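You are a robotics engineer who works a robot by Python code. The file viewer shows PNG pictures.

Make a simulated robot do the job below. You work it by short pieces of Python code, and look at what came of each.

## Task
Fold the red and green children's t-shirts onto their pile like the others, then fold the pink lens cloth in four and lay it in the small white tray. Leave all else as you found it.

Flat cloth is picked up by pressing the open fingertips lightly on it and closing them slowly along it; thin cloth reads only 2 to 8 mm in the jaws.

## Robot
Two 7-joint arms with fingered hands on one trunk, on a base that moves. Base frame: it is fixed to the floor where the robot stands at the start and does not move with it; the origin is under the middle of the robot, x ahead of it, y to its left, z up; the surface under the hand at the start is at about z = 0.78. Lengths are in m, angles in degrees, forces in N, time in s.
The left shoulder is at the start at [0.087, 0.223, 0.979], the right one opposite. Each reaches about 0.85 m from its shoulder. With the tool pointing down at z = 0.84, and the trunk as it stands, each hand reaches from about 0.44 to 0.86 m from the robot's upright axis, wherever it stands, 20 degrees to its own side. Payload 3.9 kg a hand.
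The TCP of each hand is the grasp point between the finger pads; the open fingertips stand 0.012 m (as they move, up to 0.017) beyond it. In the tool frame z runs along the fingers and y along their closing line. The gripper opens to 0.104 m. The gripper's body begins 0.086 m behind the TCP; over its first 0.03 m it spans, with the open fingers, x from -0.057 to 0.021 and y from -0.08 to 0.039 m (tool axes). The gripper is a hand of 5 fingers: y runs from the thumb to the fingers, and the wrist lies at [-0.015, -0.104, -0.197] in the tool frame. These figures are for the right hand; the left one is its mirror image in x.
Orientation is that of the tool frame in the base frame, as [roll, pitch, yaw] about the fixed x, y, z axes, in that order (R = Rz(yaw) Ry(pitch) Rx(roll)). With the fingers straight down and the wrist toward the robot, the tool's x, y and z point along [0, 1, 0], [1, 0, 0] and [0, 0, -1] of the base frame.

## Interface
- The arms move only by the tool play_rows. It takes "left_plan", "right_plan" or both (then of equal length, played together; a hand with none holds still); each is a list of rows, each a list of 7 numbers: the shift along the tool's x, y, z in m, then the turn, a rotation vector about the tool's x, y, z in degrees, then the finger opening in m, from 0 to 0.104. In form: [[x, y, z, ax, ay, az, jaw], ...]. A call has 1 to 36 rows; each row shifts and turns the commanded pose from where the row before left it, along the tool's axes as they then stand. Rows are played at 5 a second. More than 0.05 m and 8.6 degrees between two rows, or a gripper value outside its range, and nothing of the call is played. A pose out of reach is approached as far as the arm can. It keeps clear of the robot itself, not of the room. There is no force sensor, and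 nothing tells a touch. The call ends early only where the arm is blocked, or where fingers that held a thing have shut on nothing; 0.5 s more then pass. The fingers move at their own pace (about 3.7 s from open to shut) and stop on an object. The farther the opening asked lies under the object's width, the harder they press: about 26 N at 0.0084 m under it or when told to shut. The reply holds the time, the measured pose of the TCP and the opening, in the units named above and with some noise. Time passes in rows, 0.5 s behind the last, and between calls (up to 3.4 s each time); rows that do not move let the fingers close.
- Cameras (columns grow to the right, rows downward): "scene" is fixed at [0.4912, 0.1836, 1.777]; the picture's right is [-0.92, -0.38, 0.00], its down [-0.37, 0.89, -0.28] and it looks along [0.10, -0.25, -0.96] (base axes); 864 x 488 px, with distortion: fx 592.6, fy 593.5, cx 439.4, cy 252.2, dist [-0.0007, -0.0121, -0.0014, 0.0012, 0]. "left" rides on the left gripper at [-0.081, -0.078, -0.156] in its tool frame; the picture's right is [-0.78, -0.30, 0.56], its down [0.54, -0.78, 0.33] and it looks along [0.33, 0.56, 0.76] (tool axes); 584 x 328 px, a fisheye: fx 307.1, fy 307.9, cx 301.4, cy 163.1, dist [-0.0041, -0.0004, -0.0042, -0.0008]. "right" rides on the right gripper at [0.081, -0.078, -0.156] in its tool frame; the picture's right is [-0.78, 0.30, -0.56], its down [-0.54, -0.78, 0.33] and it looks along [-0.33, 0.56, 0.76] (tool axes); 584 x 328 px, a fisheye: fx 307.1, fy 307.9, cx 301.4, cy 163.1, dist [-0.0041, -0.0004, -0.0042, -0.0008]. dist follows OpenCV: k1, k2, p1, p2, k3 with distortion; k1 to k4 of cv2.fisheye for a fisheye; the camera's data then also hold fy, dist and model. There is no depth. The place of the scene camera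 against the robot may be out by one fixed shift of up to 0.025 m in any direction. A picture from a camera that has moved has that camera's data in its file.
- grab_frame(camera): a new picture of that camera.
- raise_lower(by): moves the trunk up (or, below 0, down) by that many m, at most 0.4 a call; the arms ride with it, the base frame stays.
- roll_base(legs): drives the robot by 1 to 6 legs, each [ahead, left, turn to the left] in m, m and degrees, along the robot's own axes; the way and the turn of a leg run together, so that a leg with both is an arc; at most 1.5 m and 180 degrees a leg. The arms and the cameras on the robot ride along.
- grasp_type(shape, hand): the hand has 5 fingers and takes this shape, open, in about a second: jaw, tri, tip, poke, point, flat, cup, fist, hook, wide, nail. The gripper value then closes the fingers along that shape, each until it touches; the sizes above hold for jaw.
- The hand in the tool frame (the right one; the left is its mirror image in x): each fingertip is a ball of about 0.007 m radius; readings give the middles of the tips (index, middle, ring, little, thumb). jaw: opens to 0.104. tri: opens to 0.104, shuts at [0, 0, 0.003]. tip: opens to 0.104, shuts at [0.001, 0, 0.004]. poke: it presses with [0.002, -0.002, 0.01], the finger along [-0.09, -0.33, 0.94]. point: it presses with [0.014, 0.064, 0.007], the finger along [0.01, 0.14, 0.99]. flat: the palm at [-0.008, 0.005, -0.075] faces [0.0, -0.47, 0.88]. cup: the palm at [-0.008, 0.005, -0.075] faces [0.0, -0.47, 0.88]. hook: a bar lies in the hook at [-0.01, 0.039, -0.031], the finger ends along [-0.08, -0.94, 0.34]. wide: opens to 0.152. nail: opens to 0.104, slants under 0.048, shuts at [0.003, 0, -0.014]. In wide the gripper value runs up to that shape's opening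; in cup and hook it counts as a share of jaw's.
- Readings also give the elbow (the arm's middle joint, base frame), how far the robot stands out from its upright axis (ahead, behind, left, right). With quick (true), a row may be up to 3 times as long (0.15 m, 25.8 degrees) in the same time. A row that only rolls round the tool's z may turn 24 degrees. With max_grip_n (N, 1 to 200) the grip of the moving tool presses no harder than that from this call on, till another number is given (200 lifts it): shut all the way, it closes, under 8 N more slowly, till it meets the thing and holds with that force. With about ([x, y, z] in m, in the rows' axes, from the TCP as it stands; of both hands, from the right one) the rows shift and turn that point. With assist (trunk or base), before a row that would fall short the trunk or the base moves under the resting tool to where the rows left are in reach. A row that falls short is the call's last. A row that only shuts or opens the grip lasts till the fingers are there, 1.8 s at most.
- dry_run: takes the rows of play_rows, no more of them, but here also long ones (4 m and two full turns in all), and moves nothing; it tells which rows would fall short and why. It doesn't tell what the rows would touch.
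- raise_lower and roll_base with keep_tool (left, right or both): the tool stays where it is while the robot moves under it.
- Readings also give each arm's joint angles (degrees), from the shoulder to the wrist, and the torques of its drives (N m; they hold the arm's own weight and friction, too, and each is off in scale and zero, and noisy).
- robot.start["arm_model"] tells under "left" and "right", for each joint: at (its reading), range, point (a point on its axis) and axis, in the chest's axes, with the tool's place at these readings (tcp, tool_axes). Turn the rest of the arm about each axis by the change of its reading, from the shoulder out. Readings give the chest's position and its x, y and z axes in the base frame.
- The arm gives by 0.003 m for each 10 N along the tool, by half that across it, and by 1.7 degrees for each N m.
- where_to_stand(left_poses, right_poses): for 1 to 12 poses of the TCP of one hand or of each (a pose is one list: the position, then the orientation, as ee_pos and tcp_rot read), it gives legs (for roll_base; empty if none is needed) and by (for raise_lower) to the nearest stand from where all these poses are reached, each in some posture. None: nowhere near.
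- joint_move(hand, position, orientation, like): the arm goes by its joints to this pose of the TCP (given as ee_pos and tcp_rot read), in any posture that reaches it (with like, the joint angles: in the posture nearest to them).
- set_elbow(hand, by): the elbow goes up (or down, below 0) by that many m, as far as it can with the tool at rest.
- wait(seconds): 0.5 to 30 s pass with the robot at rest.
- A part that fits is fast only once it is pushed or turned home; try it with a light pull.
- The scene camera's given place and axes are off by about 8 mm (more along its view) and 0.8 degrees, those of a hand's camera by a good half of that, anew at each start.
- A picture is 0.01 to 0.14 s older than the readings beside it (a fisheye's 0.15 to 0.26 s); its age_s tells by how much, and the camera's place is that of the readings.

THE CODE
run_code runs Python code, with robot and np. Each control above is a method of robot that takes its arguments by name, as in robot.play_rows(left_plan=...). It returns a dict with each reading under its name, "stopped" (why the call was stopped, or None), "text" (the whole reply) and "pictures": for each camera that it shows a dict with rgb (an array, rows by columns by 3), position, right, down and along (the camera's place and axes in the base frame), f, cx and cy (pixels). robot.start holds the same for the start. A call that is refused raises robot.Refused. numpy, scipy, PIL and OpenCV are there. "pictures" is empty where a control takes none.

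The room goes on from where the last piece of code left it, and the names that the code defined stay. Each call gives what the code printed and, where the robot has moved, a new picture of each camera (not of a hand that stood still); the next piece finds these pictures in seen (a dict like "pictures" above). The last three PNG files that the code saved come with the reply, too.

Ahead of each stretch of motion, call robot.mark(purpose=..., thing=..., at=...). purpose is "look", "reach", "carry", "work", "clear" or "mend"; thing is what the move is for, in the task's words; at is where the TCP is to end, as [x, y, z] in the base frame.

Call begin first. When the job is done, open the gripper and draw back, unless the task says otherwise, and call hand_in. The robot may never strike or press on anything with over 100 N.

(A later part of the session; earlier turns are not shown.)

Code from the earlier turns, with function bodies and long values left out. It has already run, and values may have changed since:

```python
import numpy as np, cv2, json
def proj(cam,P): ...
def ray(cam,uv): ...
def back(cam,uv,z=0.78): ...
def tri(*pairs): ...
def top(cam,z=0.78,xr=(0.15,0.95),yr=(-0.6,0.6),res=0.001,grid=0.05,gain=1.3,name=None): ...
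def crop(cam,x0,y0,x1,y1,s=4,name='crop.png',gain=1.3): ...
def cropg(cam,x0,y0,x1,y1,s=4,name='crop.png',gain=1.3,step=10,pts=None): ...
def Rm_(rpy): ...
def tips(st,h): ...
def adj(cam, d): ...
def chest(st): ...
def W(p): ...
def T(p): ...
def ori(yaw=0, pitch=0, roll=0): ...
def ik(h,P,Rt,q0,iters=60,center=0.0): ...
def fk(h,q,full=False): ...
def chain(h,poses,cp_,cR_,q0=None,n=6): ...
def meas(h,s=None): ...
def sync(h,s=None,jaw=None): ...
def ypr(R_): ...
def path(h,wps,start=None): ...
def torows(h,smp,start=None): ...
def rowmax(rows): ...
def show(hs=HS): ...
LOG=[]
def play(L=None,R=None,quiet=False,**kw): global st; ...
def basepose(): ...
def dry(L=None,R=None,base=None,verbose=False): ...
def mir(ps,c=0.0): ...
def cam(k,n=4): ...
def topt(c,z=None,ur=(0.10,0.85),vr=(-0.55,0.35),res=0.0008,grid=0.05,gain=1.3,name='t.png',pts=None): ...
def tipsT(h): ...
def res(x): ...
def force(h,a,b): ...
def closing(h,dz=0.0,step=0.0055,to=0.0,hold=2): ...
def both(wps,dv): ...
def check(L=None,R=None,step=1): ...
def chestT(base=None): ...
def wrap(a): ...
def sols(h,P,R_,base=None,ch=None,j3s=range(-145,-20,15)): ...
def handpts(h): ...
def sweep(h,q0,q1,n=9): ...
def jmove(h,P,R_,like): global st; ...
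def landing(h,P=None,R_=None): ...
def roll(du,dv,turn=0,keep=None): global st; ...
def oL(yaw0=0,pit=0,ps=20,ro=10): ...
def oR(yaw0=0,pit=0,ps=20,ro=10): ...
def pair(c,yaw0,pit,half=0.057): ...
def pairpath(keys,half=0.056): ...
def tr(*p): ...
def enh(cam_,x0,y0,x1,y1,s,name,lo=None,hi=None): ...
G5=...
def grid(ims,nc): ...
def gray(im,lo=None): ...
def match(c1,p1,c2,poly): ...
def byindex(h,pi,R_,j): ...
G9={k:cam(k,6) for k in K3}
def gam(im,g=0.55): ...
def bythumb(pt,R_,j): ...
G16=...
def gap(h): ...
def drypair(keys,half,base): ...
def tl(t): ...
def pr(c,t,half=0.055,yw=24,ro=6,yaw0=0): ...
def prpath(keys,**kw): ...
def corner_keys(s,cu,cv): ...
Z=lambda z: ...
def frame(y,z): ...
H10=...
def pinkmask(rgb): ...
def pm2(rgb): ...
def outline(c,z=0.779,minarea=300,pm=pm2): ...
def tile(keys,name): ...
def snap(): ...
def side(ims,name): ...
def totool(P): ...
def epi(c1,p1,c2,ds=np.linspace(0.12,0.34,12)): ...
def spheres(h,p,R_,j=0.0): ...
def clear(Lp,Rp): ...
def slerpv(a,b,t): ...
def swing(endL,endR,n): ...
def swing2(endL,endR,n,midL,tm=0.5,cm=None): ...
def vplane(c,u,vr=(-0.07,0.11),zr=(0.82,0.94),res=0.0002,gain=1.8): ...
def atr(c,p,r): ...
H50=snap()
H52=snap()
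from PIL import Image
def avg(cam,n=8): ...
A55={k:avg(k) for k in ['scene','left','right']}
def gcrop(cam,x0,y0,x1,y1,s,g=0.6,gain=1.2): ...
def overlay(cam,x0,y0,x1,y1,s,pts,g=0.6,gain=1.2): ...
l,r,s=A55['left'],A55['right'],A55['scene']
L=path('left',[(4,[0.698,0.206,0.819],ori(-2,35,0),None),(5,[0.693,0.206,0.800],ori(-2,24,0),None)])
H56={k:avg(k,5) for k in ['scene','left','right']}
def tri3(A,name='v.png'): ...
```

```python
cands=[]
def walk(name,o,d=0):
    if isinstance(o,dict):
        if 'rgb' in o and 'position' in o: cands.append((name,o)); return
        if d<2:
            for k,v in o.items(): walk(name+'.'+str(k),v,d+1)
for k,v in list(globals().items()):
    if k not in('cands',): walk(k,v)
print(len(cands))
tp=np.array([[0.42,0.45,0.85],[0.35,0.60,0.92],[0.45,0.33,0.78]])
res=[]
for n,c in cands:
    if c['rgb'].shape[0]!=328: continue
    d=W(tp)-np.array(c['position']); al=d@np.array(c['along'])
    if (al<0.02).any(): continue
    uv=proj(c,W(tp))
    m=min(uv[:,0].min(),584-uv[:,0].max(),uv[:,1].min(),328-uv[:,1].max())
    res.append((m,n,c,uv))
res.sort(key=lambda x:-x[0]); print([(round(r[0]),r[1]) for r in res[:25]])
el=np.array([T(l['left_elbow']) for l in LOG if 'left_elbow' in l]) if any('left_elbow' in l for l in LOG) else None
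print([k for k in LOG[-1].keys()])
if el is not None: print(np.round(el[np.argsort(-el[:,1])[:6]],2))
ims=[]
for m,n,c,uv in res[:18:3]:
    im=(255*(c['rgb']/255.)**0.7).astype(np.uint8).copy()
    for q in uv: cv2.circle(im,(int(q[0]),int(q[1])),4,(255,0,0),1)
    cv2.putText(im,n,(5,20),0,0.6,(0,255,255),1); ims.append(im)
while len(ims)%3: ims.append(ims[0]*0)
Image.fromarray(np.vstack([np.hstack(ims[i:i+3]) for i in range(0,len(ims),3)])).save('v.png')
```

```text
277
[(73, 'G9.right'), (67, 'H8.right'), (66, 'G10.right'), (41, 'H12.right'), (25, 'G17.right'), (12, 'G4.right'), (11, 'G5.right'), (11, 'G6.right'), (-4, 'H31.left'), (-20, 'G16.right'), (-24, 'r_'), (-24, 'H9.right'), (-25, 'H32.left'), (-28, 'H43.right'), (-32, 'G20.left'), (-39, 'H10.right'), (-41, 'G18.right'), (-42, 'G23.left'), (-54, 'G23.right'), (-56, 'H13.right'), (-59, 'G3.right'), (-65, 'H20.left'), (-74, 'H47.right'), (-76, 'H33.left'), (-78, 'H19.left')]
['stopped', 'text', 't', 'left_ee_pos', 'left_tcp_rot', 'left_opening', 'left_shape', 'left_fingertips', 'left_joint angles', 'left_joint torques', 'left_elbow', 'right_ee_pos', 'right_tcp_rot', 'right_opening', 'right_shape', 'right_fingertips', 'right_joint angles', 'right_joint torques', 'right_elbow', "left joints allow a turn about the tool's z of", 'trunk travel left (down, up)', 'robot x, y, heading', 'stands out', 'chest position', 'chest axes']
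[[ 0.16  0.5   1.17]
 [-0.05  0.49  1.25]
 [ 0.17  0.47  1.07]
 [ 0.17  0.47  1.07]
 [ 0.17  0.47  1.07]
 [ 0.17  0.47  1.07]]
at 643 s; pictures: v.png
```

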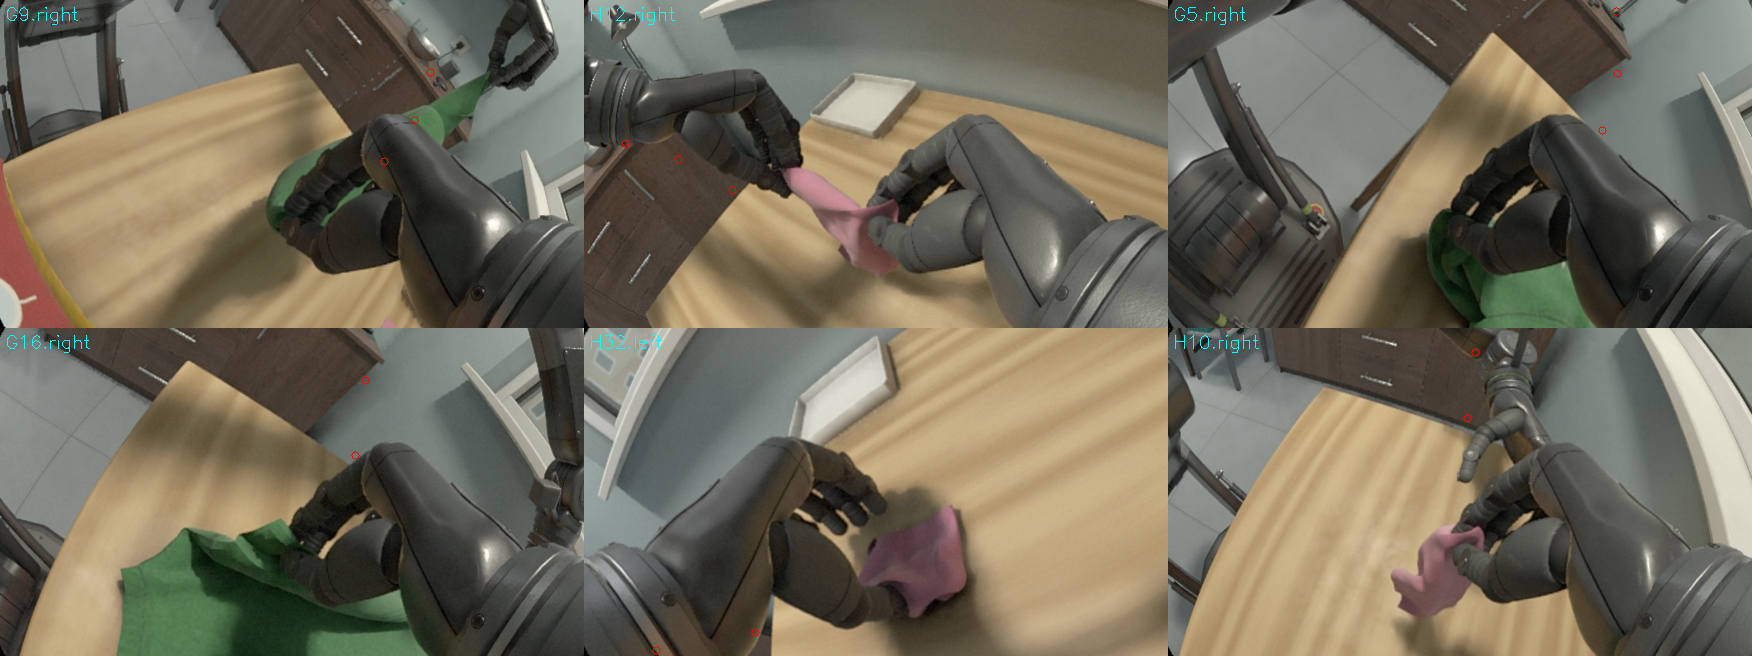

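```python
tr((G5['right'],(463,56)),(G16['right'],(384,33)))
tr((G5['right'],(463,56)),(G9['right'],(471,142)))
print(T(back(H10['right'],(250,88),0.0)))
Image.fromarray(np.hstack([gcrop(G5['right'],180,0,584,200,2),gcrop(G16['right'],100,0,504,200,2)])).save('v.png')
```

```text
[0.7332 1.2074 0.7682] [[-0.1, 0.9], [-0.1, -0.9]]
[0.7122 1.1595 0.7734] [[-0.6, 1.2], [0.7, -1.1]]
[[0.21629683 1.0526855  0.        ]]
at 643 s; pictures: v.png
```

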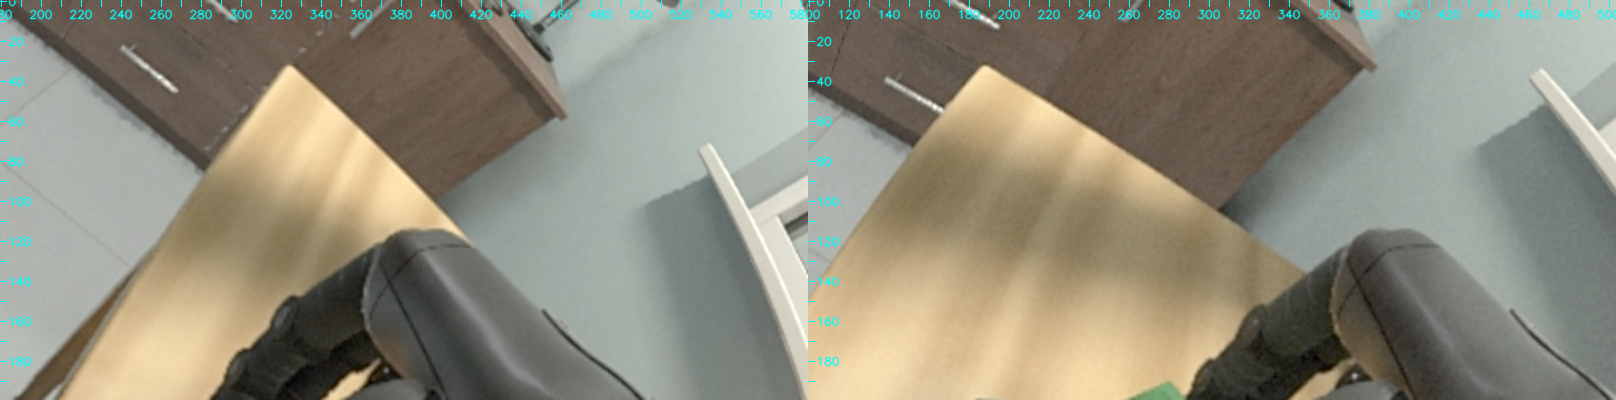

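```python
robot.mark(purpose='mend',thing='pink lens cloth: spread it at the table edge to take it by its end',at=W([0.42,0.275,0.86]).tolist())
L=path('left',[(4,[0.690,0.206,0.850],ori(-3,18,0),None),(4,[0.63,0.215,0.885],ori(-22,12,0),None),(7,[0.48,0.245,0.880],ori(-68,10,0),None),(5,[0.42,0.275,0.858],ori(-88,10,0),None)])
print(rowmax(torows('left',L)))
if check(L):
    play(L,max_grip_n=12)
H57={k:avg(k,4) for k in ['scene','left','right']}
side([gcrop(H57['left'],200,90,480,328,4),gcrop(H57['right'],0,0,240,160,3)],'v.png')
```

```text
(np.float64(0.0236), np.float64(6.6))
dry: every row is in reach
left pos [0.419  0.2738 0.8566] ypr [-88.   10.2  -0.3] err mm [-1.  -1.2 -1.4] open 0.0086 q [ 13  60 -14  92 107 -79 -78] elbow [0.13 0.47 1.04]
t 649.9 stopped None chest [-0.0017, -0.0264, 1.2013]
at 650 s; pictures: scene, left, v.png
```

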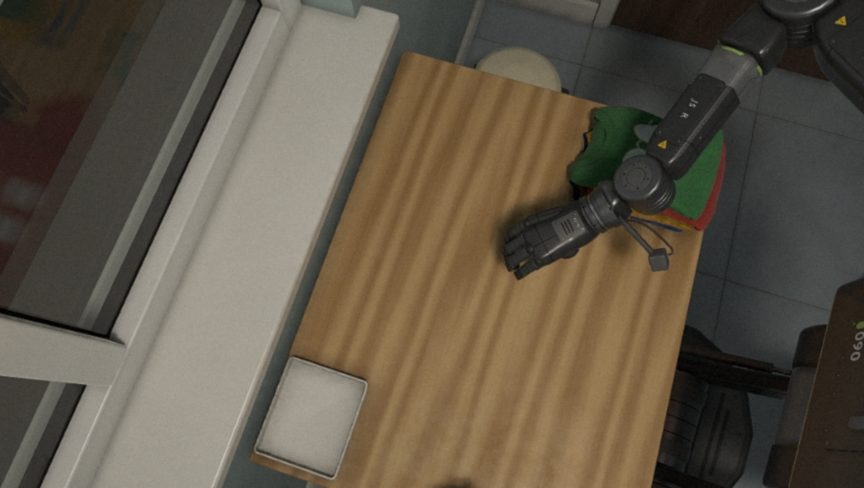

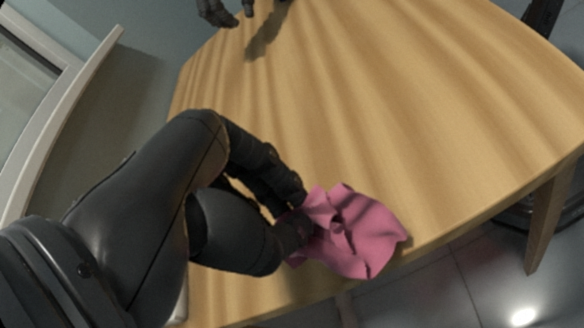

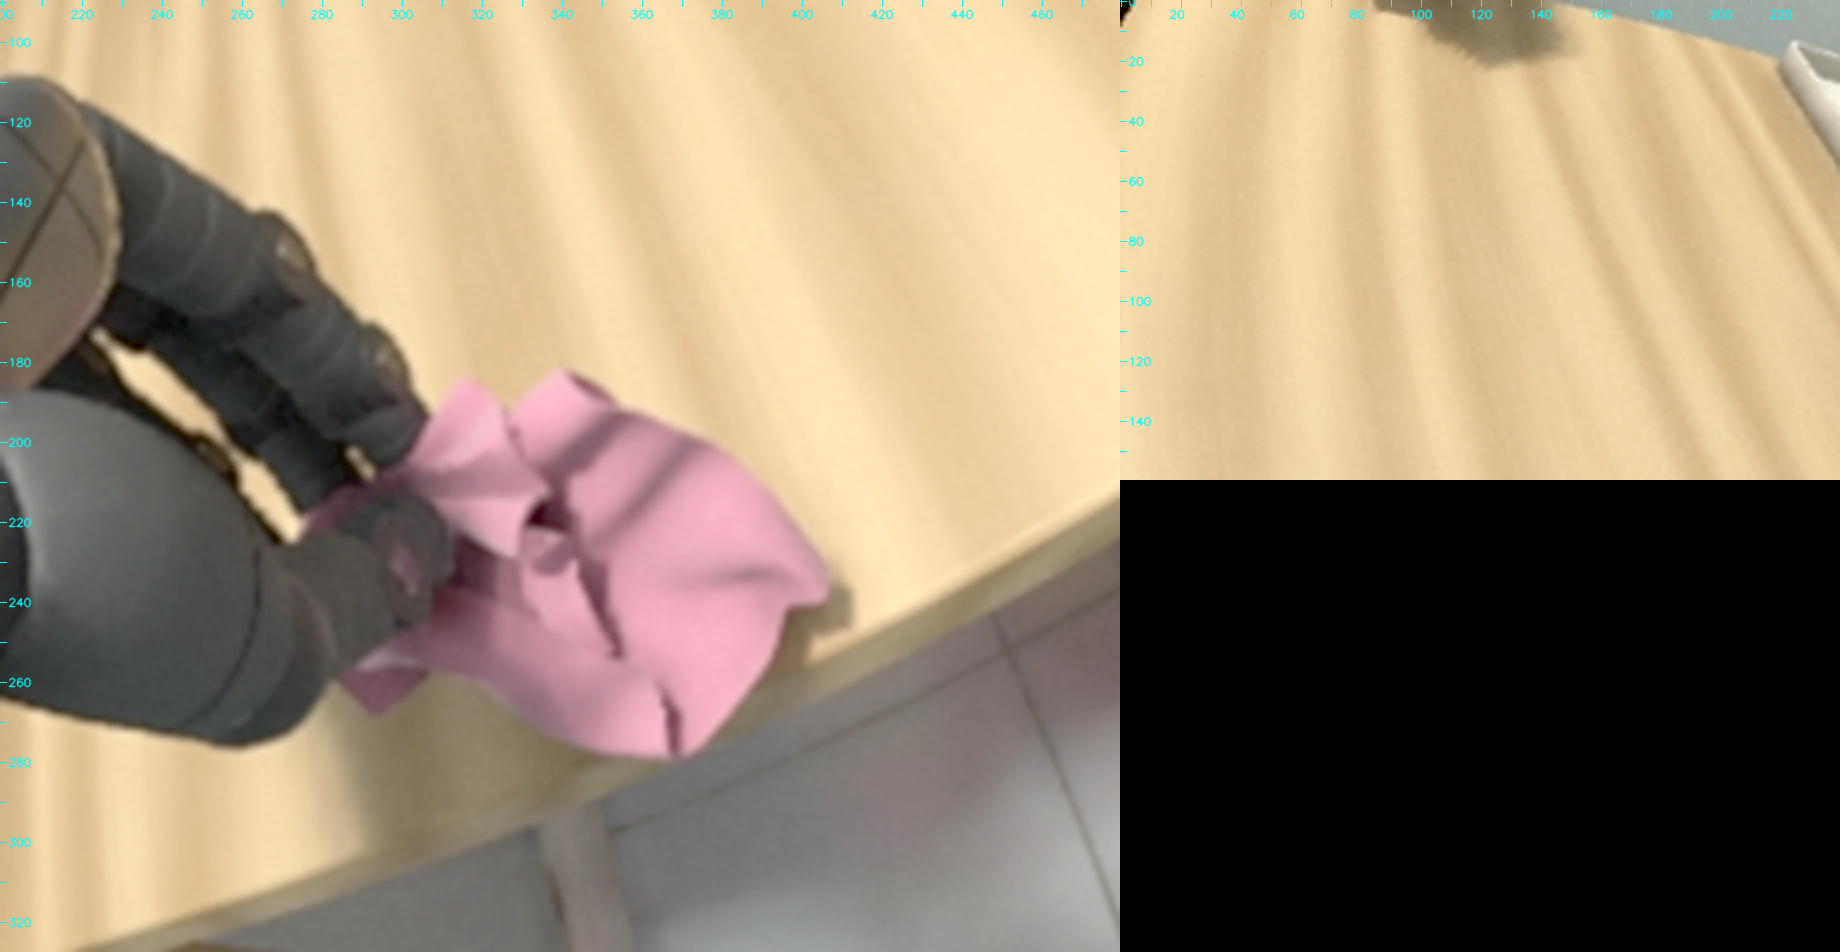

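```python
l=H57['left']
for uv in [(404,255),(440,235),(478,213),(290,302),(240,319)]: print(uv,np.round(T(back(l,uv,0.778)),4))
pL,RL=meas('left')
def intool(p): return np.round(RL.T@(np.array(p)-pL),4)
for name,uv in [('fing tube end',(294,268)),('thumb tube end',(369,279)),('C',(407,238)),('B',(354,255))]:
    print(name,[ (intool(atr(l,uv,r)).tolist(), round(float(np.linalg.norm(atr(l,uv,r)-pL)),3)) for r in (0.20,0.215,0.23,0.245)])
def rcam(p,R_):
    c=dict(H57['right']); p0,R0=meas('right')
    off=R0.T@(T(c['position'])-p0); c['position']=W(np.array(p)+R_@off)
    for k in ['right','down','along']: c[k]=W(R_@(R0.T@T(c[k])))
    return c
for p,y,pt in [([0.44,0.06,0.84],45,35),([0.44,0.06,0.84],60,35),([0.46,0.10,0.84],60,40),([0.50,0.10,0.84],70,40),([0.36,0.12,0.84],40,40),([0.52,0.14,0.84],80,35)]:
    c=rcam(p,ori(y,pt,0)); print(p,y,pt,np.round(T(c['position']),3),np.round(proj(c,W(np.array([[0.42,0.274,0.857],[0.42,0.28,0.79]])))).tolist())
```

```text
(404, 255) [[0.3853 0.2936 0.778 ]]
(440, 235) [[0.3541 0.2926 0.778 ]]
(478, 213) [[0.3215 0.2923 0.778 ]]
(290, 302) [[0.4964 0.292  0.778 ]]
(240, 319) [[0.5627 0.2919 0.778 ]]
fing tube end [([0.0208, -0.0236, 0.0066], 0.032), ([0.0285, -0.0196, 0.0189], 0.039), ([0.0362, -0.0155, 0.0311], 0.05), ([0.0439, -0.0115, 0.0433], 0.063)]
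thumb tube end [([-0.0151, -0.0464, 0.0296], 0.057), ([-0.0101, -0.0441, 0.0435], 0.063), ([-0.0051, -0.0417, 0.0575], 0.071), ([-0.0001, -0.0394, 0.0714], 0.082)]
C [([-0.0472, -0.0329, 0.0354], 0.068), ([-0.0446, -0.0295, 0.0498], 0.073), ([-0.042, -0.0262, 0.0642], 0.081), ([-0.0394, -0.0228, 0.0786], 0.091)]
B [([-0.0134, -0.0286, 0.0251], 0.04), ([-0.0083, -0.025, 0.0387], 0.047), ([-0.0032, -0.0213, 0.0523], 0.057), ([0.0019, -0.0176, 0.0659], 0.068)]
[0.44, 0.06, 0.84] 45 35 [0.275 0.01  0.924] [[164.0, 29.0], [130.0, 83.0]]
[0.44, 0.06, 0.84] 60 35 [ 0.294 -0.031  0.924] [[206.0, 48.0], [173.0, 95.0]]
[0.46, 0.1, 0.84] 60 40 [0.31  0.003 0.91 ] [[192.0, 64.0], [155.0, 118.0]]
[0.5, 0.1, 0.84] 70 40 [ 0.369 -0.021  0.91 ] [[182.0, 56.0], [148.0, 110.0]]
[0.36, 0.12, 0.84] 40 40 [0.186 0.08  0.91 ] [[229.0, 87.0], [190.0, 136.0]]
[0.52, 0.14, 0.84] 80 35 [0.414 0.004 0.924] [[193.0, 56.0], [158.0, 113.0]]
at 650 s; pictures: none, as the robot has not moved
```

```python
robot.mark(purpose='reach',thing='pink lens cloth (right hand comes near to smooth it)',at=W([0.38,0.11,0.845]).tolist())
R=path('right',[(12,[0.38,0.11,0.845],ori(45,38,0),0.02)])
if check(None,R):
    play(None,R)
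H58={k:avg(k,5) for k in ['scene','left','right']}
side([gcrop(H58['left'],240,140,440,310,4),gcrop(H58['right'],140,30,300,170,6)],'v.png')
```

```text
dry: every row is in reach
right pos [0.3805 0.1105 0.8453] ypr [45.  38.  -0.4] err mm [0.5 0.5 0.3] open 0.0197 q [ 48  16 -98 107 -30 -46  83] elbow [ 0.24 -0.35  0.98]
t 653.8 stopped None chest [-0.0021, -0.0252, 1.2016]
at 654 s; pictures: scene, right, v.png
```

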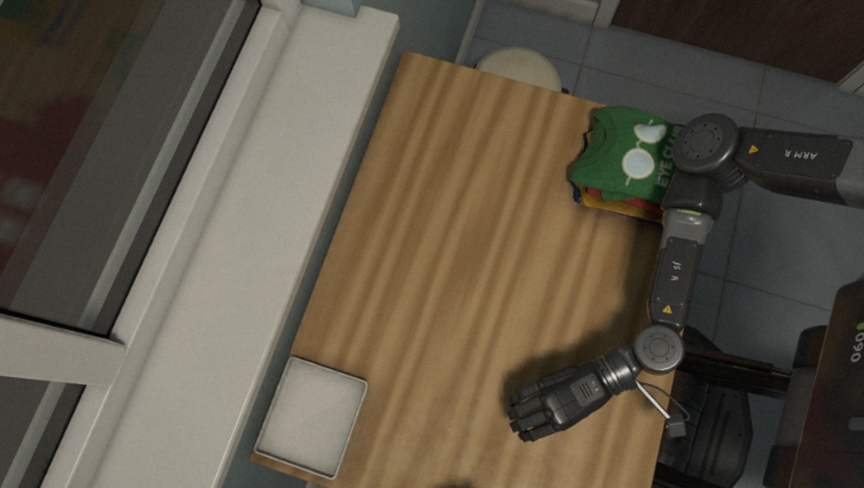

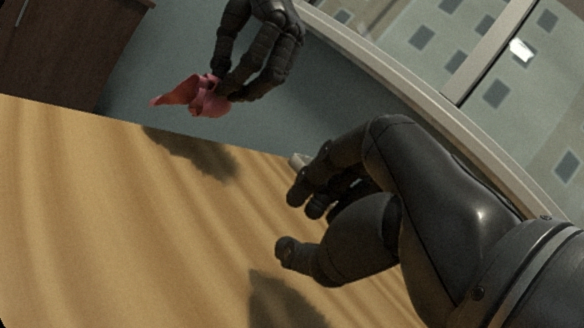

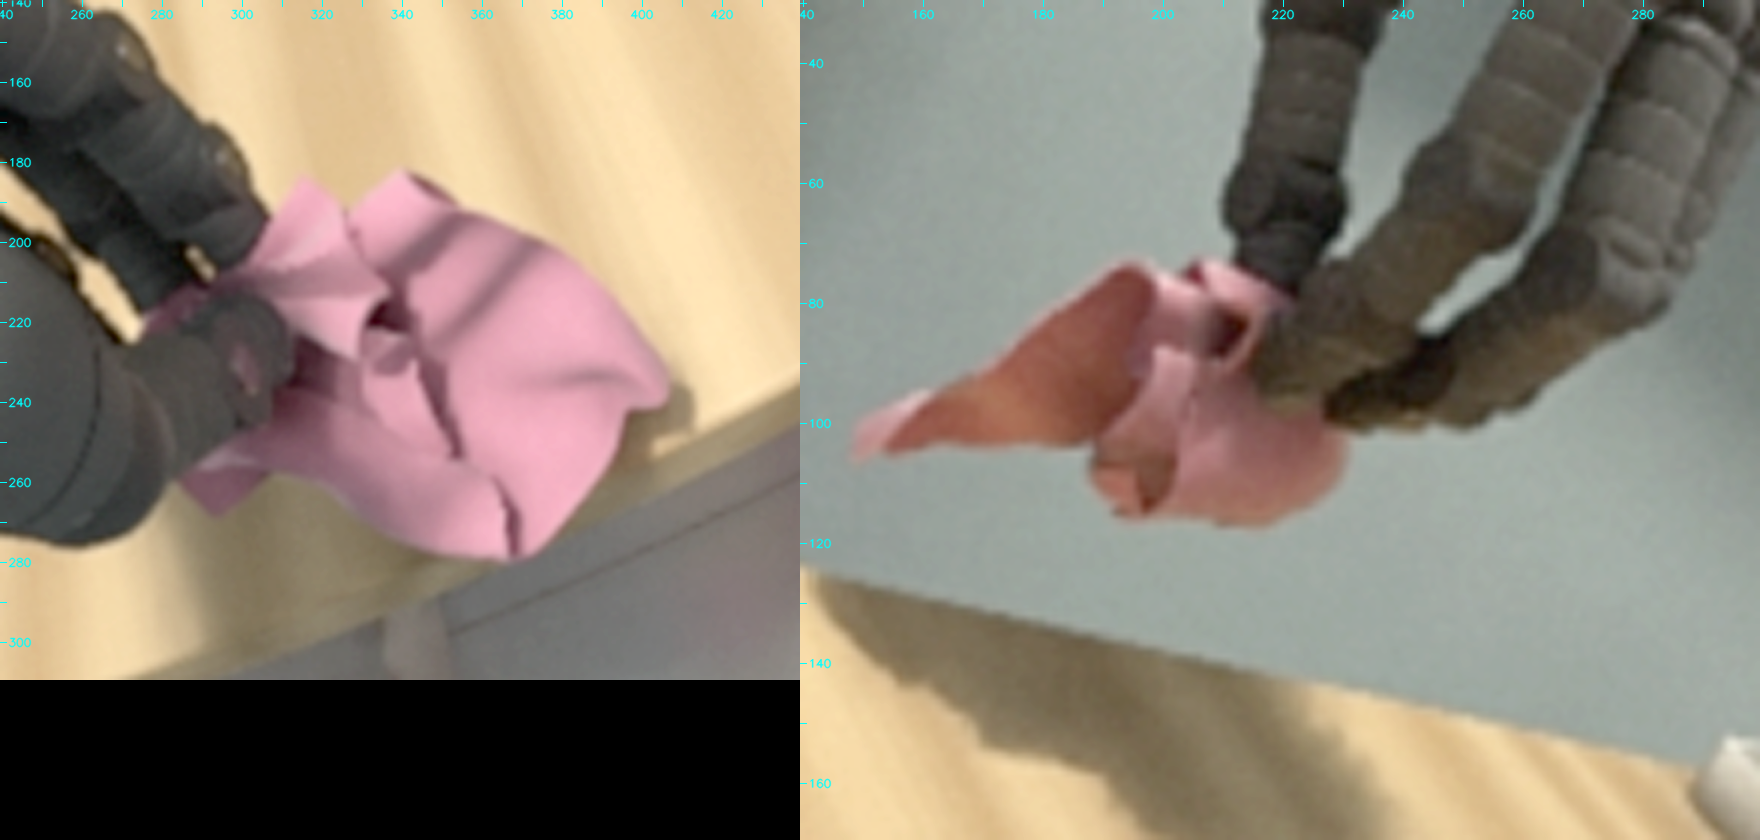

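```python
l,r=H58['left'],H58['right']
pL,RL=meas('left')
for n,a,b in [('thumb tip',(301,227),(221,76)),('C',(407,238),(154,104)),('tube end',(369,279),(149,105)),('tube end2',(369,279),(160,95)),('peak2',(341,182),(195,73)),('peak2b',(341,182),(201,87)),('peak1',(315,184),(211,91)),('narrow ridge',(336,213),(205,73)),('f tube end',(294,268),(196,115)),('f tube end',(294,268),(216,117)),('f tube end',(294,268),(188,106))]:
    print(n,end=' '); p=tr((l,a),(r,b)); print('    tool',intool(p))
# upright view from the right camera
def upview(c,centre,half=0.07,px=900,g=0.6):
    o=T(c['position']); d=np.array(centre)-o; d/=np.linalg.norm(d); rt=np.cross(d,[0,0,1]); rt/=np.linalg.norm(rt); up=np.cross(rt,d)
    a=np.linspace(-half,half,px); X,Y=np.meshgrid(a,-a); P=np.array(centre)+X[...,None]*rt+Y[...,None]*up
    uv=proj(c,W(P.reshape(-1,3))).reshape(px,px,2).astype(np.float32)
    im=cv2.remap(c['rgb'],uv[...,0],uv[...,1],cv2.INTER_CUBIC); im=(255*(im/255.)**g*1.2).clip(0,255).astype(np.uint8)
    for k in np.arange(-half,half+1e-6,0.01):
        i=int((k+half)/(2*half)*(px-1)); cv2.line(im,(i,0),(i,8),(0,255,255),1); cv2.line(im,(0,i),(8,i),(0,255,255),1)
    print('view dir',np.round(d,2),'right',np.round(rt,2)); return im
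side([upview(r,pL+[0,0,-0.02]),upview(l,pL+[0,0,-0.02])],'v.png')
```

```text
thumb tip [0.4197 0.2811 0.8601] [[-0.5, -0.1], [-0.3, 0.1]]
    tool [ 0.0007 -0.0058 -0.0045]
C [0.3748 0.293  0.8044] [[-2.3, -0.1], [-1.6, -0.2]]
    tool [-0.0435 -0.0291  0.0482]
tube end [0.3988 0.3126 0.7957] [[18.2, 1.0], [11.6, 0.3]]
    tool [-0.0187 -0.049   0.0532]
tube end2 [0.3999 0.3143 0.808 ] [[10.6, 1.0], [6.5, 0.3]]
    tool [-0.0177 -0.0484  0.0408]
peak2 [0.3836 0.2683 0.8581] [[5.9, 1.2], [4.0, -0.2]]
    tool [-0.0359  0.0051 -0.0003]
peak2b [0.3889 0.2597 0.8499] [[1.7, 0.4], [1.2, -0.1]]
    tool [-0.0308  0.0123  0.0093]
peak1 [0.402  0.256  0.8531] [[7.1, 1.9], [5.1, -0.7]]
    tool [-0.0178  0.0169  0.0068]
narrow ridge [0.3981 0.2803 0.8559] [[-2.7, -0.6], [-1.7, 0.1]]
    tool [-0.0209 -0.0066 -0.0003]
f tube end [0.4451 0.2903 0.8139] [[19.1, 3.8], [12.6, -2.2]]
    tool [ 0.0266 -0.0222  0.0393]
f tube end [0.4562 0.2843 0.816 ] [[4.3, 1.2], [2.9, -0.4]]
    tool [ 0.0375 -0.0156  0.0384]
f tube end [0.4361 0.2959 0.8208] [[25.3, 4.3], [16.0, -2.9]]
    tool [ 0.0178 -0.0268  0.0316]
view dir [ 0.66  0.7  -0.27] right [ 0.72 -0.69  0.  ]
view dir [ 0.41 -0.49 -0.77] right [-0.77 -0.64  0.  ]
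at 654 s; pictures: v.png
```

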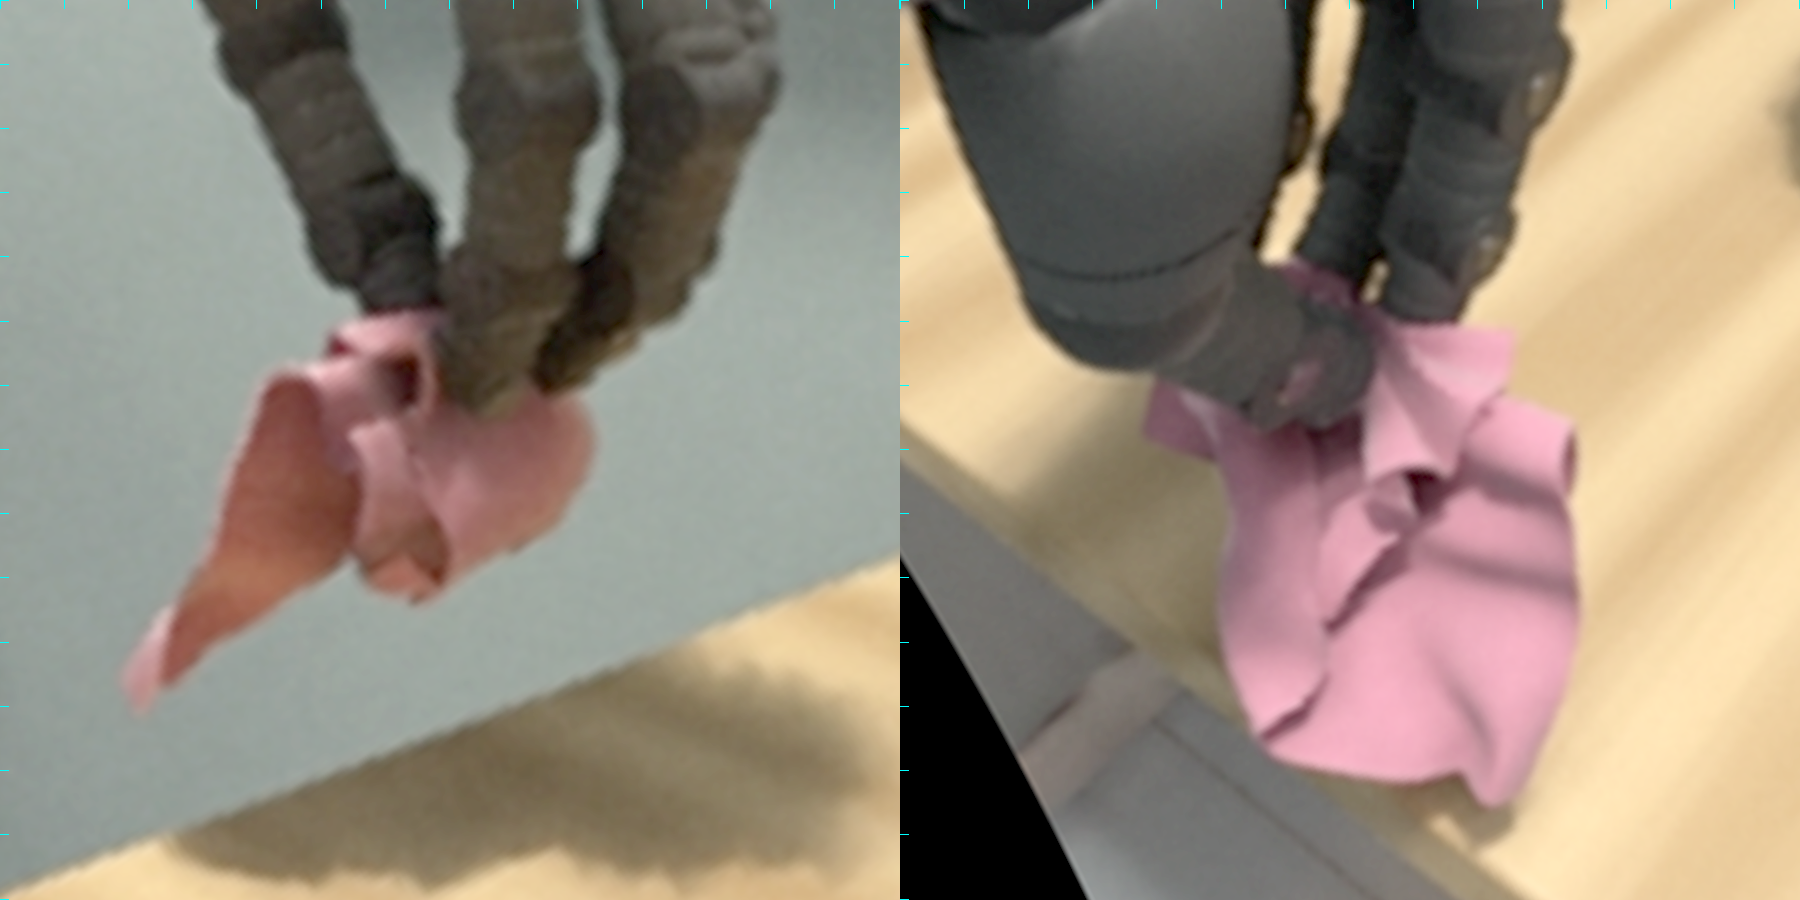

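```python
im=gcrop(r,140,50,260,140,10).copy()
for uv,col in [((369,279),(255,0,0)),((366,262),(0,255,0)),((354,255),(0,0,255)),((294,268),(255,255,0)),((407,238),(255,255,255)),((320,262),(0,255,255))]:
    rs=np.arange(0.18,0.30,0.01); P_=np.array([atr(l,uv,x) for x in rs]); q=proj(r,W(P_))
    for x,qq in zip(rs,q):
        c=(int((qq[0]-140+.5)*10),int((qq[1]-50+.5)*10)); cv2.circle(im,c,3,col,-1); cv2.putText(im,'%d'%round(x*100),(c[0]+4,c[1]),0,0.4,col,1)
Image.fromarray(im).save('v.png')
for x in (0.22,0.23,0.24,0.25): print(x,intool(atr(l,(369,279),x)),np.round(atr(l,(369,279),x),3))
```

```text
0.22 [-0.0084 -0.0433  0.0482] [0.409 0.308 0.802]
0.23 [-0.0051 -0.0418  0.0575] [0.413 0.305 0.793]
0.24 [-0.0017 -0.0402  0.0668] [0.416 0.302 0.784]
0.25 [ 0.0016 -0.0386  0.0761] [0.42  0.299 0.775]
at 654 s; pictures: v.png
```

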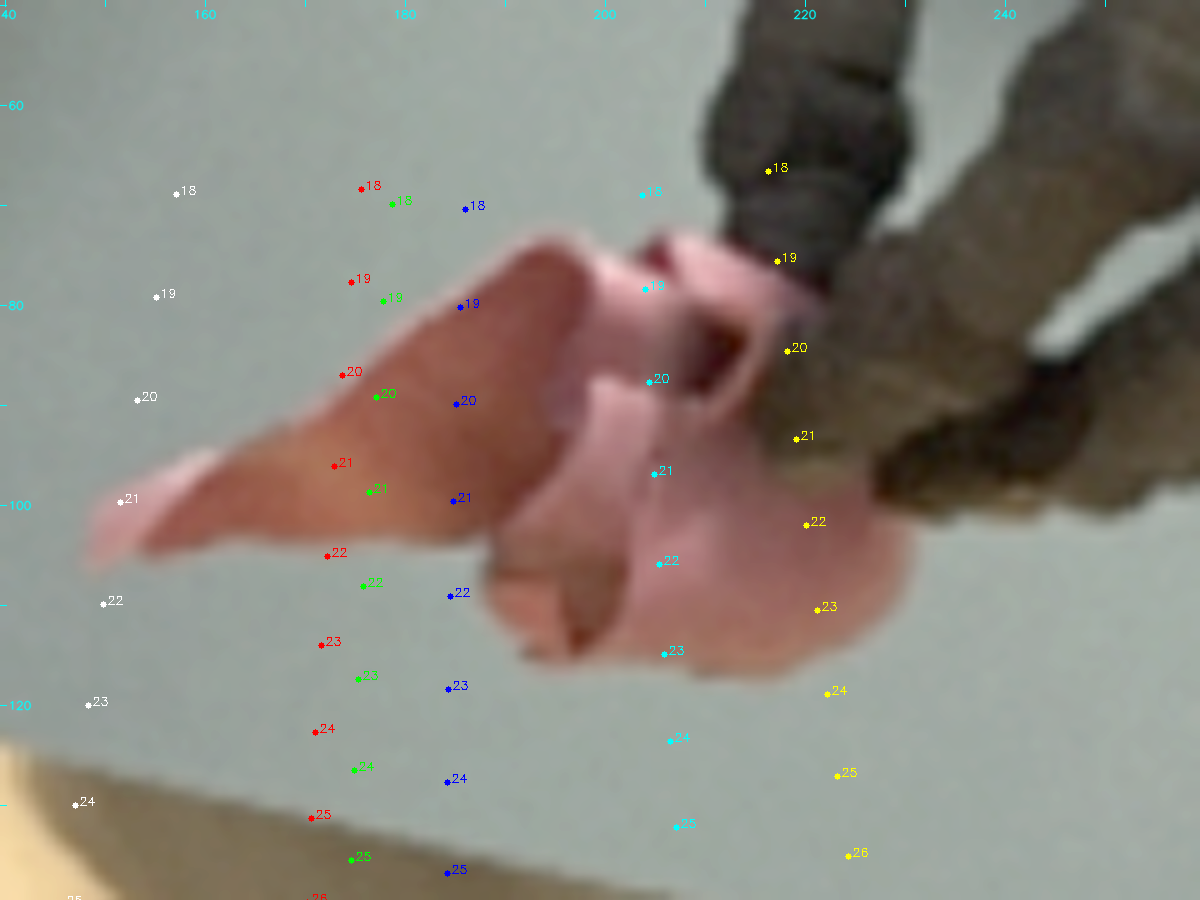

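```python
robot.mark(purpose='work',thing='pink lens cloth: spread it at the table edge',at=W([0.42,0.293,0.80]).tolist())
L=path('left',[(5,[0.42,0.262,0.830],ori(-88,-6,0),None),(4,[0.42,0.259,0.805],ori(-88,-6,0),None),(8,[0.42,0.294,0.802],ori(-88,10,0),None)])
if check(L):
    play(L,max_grip_n=12)
H59={k:avg(k,5) for k in ['left','right']}
pL,RL=meas('left')
side([upview(H59['right'],pL+[0,0,-0.01]),upview(H59['left'],pL+[0,0,-0.01])],'v.png')
```

```text
dry: every row is in reach
left pos [0.419  0.2932 0.8009] ypr [-88.1  10.    0. ] err mm [-1.  -0.8 -1.1] open 0.0086 q [ 12  57 -18  84 106 -77 -88] elbow [0.13 0.46 1.03]
t 657.6 stopped None chest [-0.002, -0.0251, 1.2011]
view dir [ 0.61  0.7  -0.38] right [ 0.75 -0.66  0.  ]
view dir [ 0.42 -0.5  -0.75] right [-0.77 -0.64  0.  ]
at 658 s; pictures: scene, left, v.png
```

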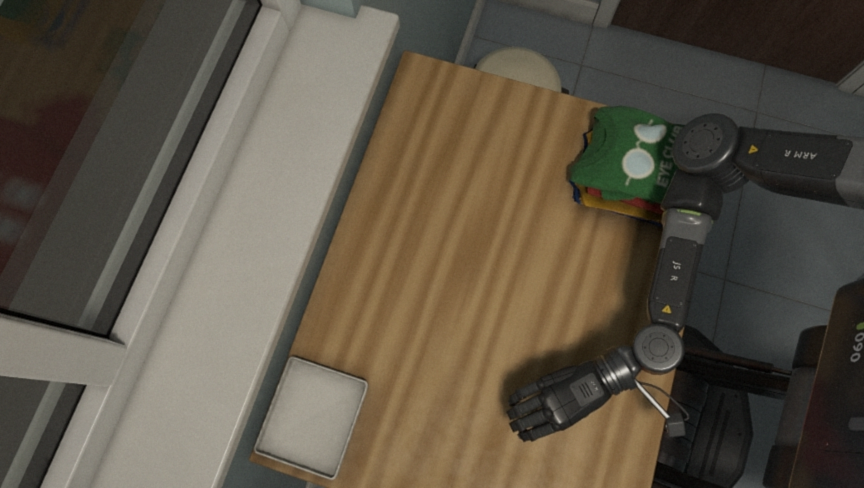

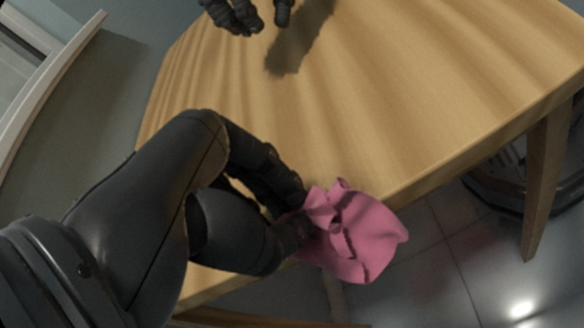

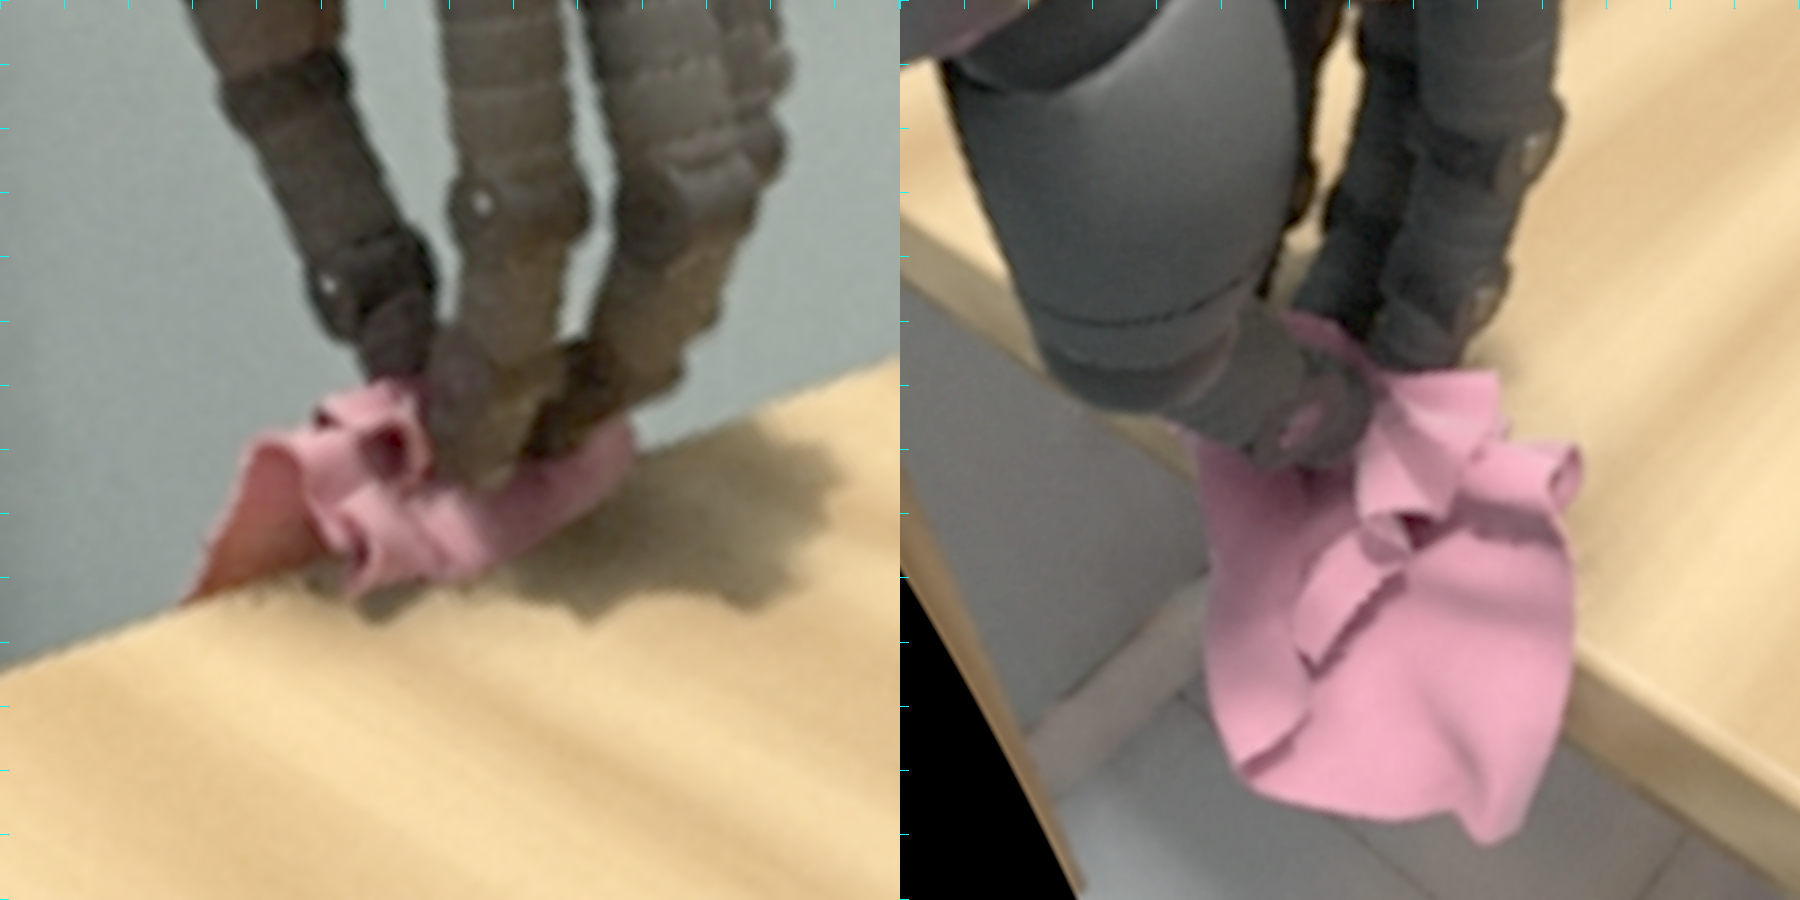

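```python
L=path('left',[(9,[0.42,0.252,0.800],ori(-88,5,0),None),(3,[0.42,0.252,0.796],ori(-88,3,0),None)])
L+=path('left',[(7,[0.42,0.250,0.796],None,0.034)],start=L[-1])
L+=path('left',[(3,[0.418,0.250,0.815],ori(-84,3,0),0.036),(5,[0.425,0.250,0.850],ori(-55,3,0),0.03)],start=L[-1])
if check(L):
    ok=play(L,max_grip_n=12)
H60={k:avg(k,5) for k in ['left','right']}
pL,RL=meas('left')
side([upview(H60['right'],[0.41,0.26,0.79]),upview(H60['left'],[0.41,0.26,0.79])],'v.png')
```

```text
dry: every row is in reach
left pos [0.4234 0.2487 0.8491] ypr [-54.9   3.2  -0.3] err mm [-1.6 -1.3 -0.9] open 0.0316 q [  2  66 -13 112  83 -52 -32] elbow [0.1  0.49 1.06]
t 664.4 stopped None chest [-0.0024, -0.0254, 1.2011]
view dir [ 0.63  0.65 -0.42] right [ 0.72 -0.7   0.  ]
view dir [ 0.43 -0.06 -0.9 ] right [-0.13 -0.99  0.  ]
at 664 s; pictures: scene, left, v.png
```

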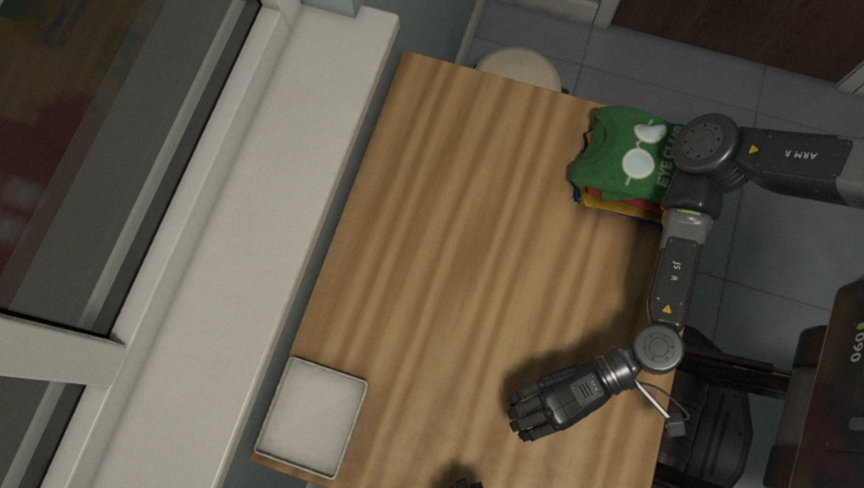

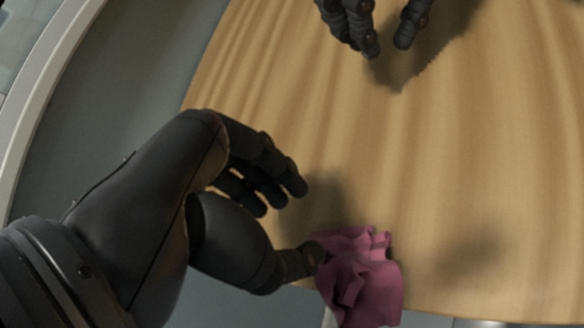

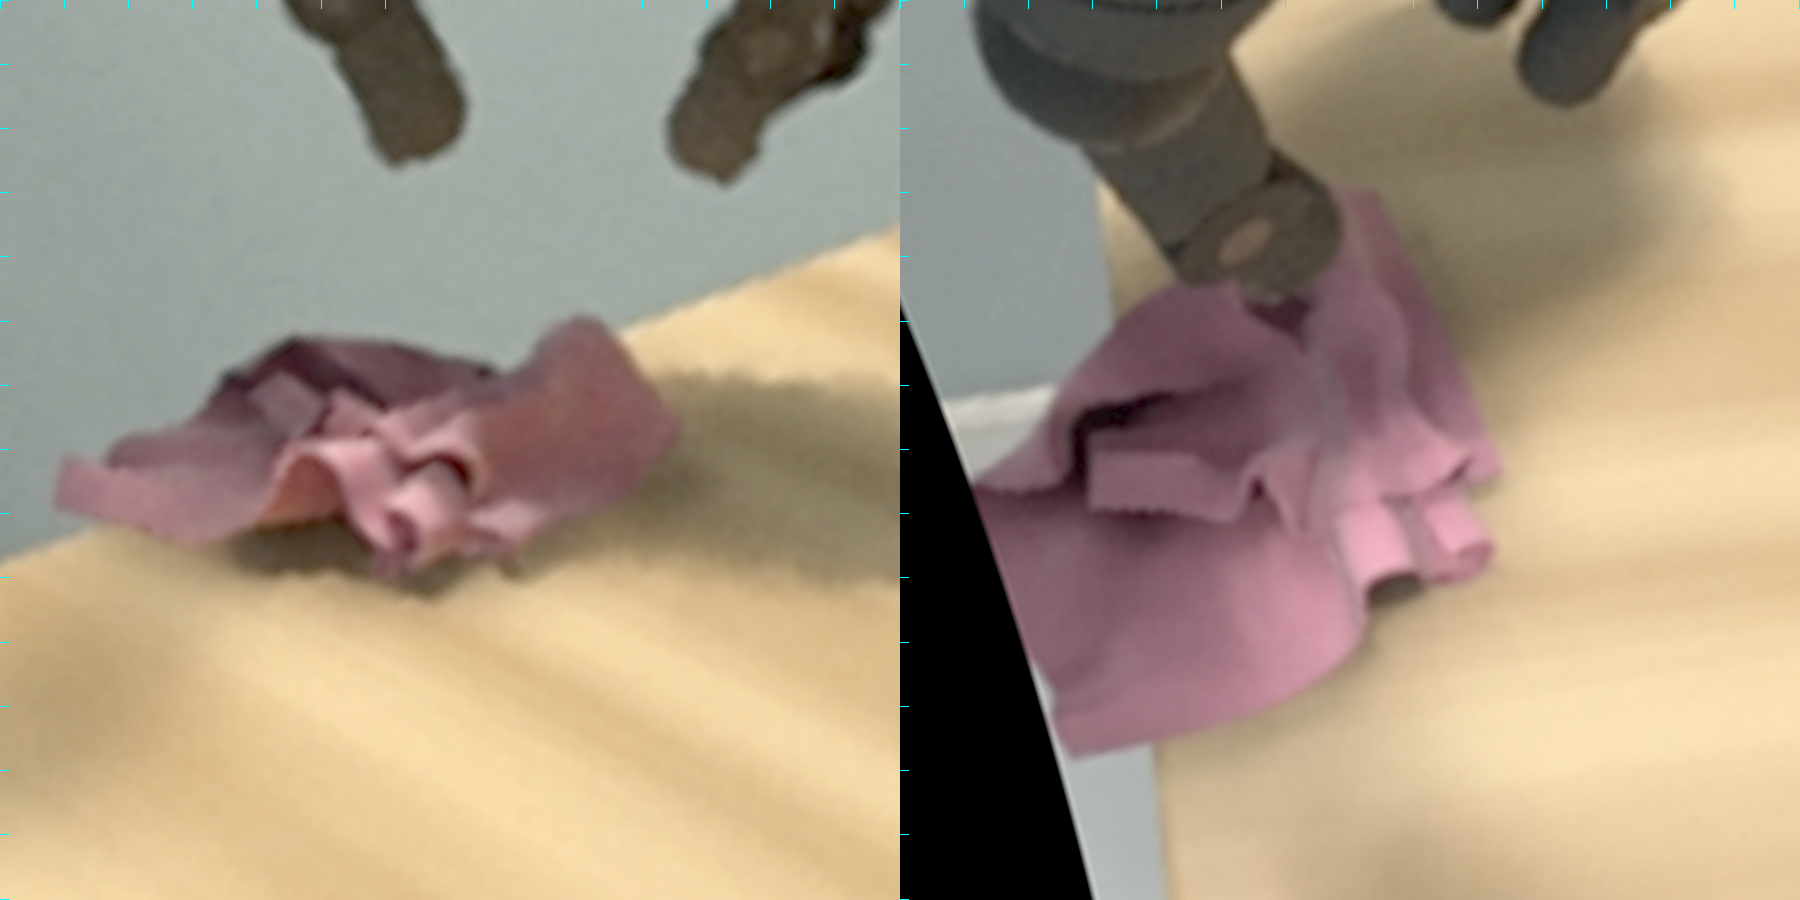

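```python
l,r=H60['left'],H60['right']
def gm(c,g=0.6):
    c=dict(c); c['rgb']=(255*(c['rgb']/255.)**g).astype(np.uint8); return c
a=topt(gm(l),0.787,(0.36,0.48),(0.20,0.34),0.00016,0.02,1.2,None)
b=gcrop(r,140,90,270,170,7)
side([a,b],'v.png')
Image.fromarray(gcrop(l,300,210,420,328,8)).save('w.png')
```

```text
at 664 s; pictures: v.png, w.png
```

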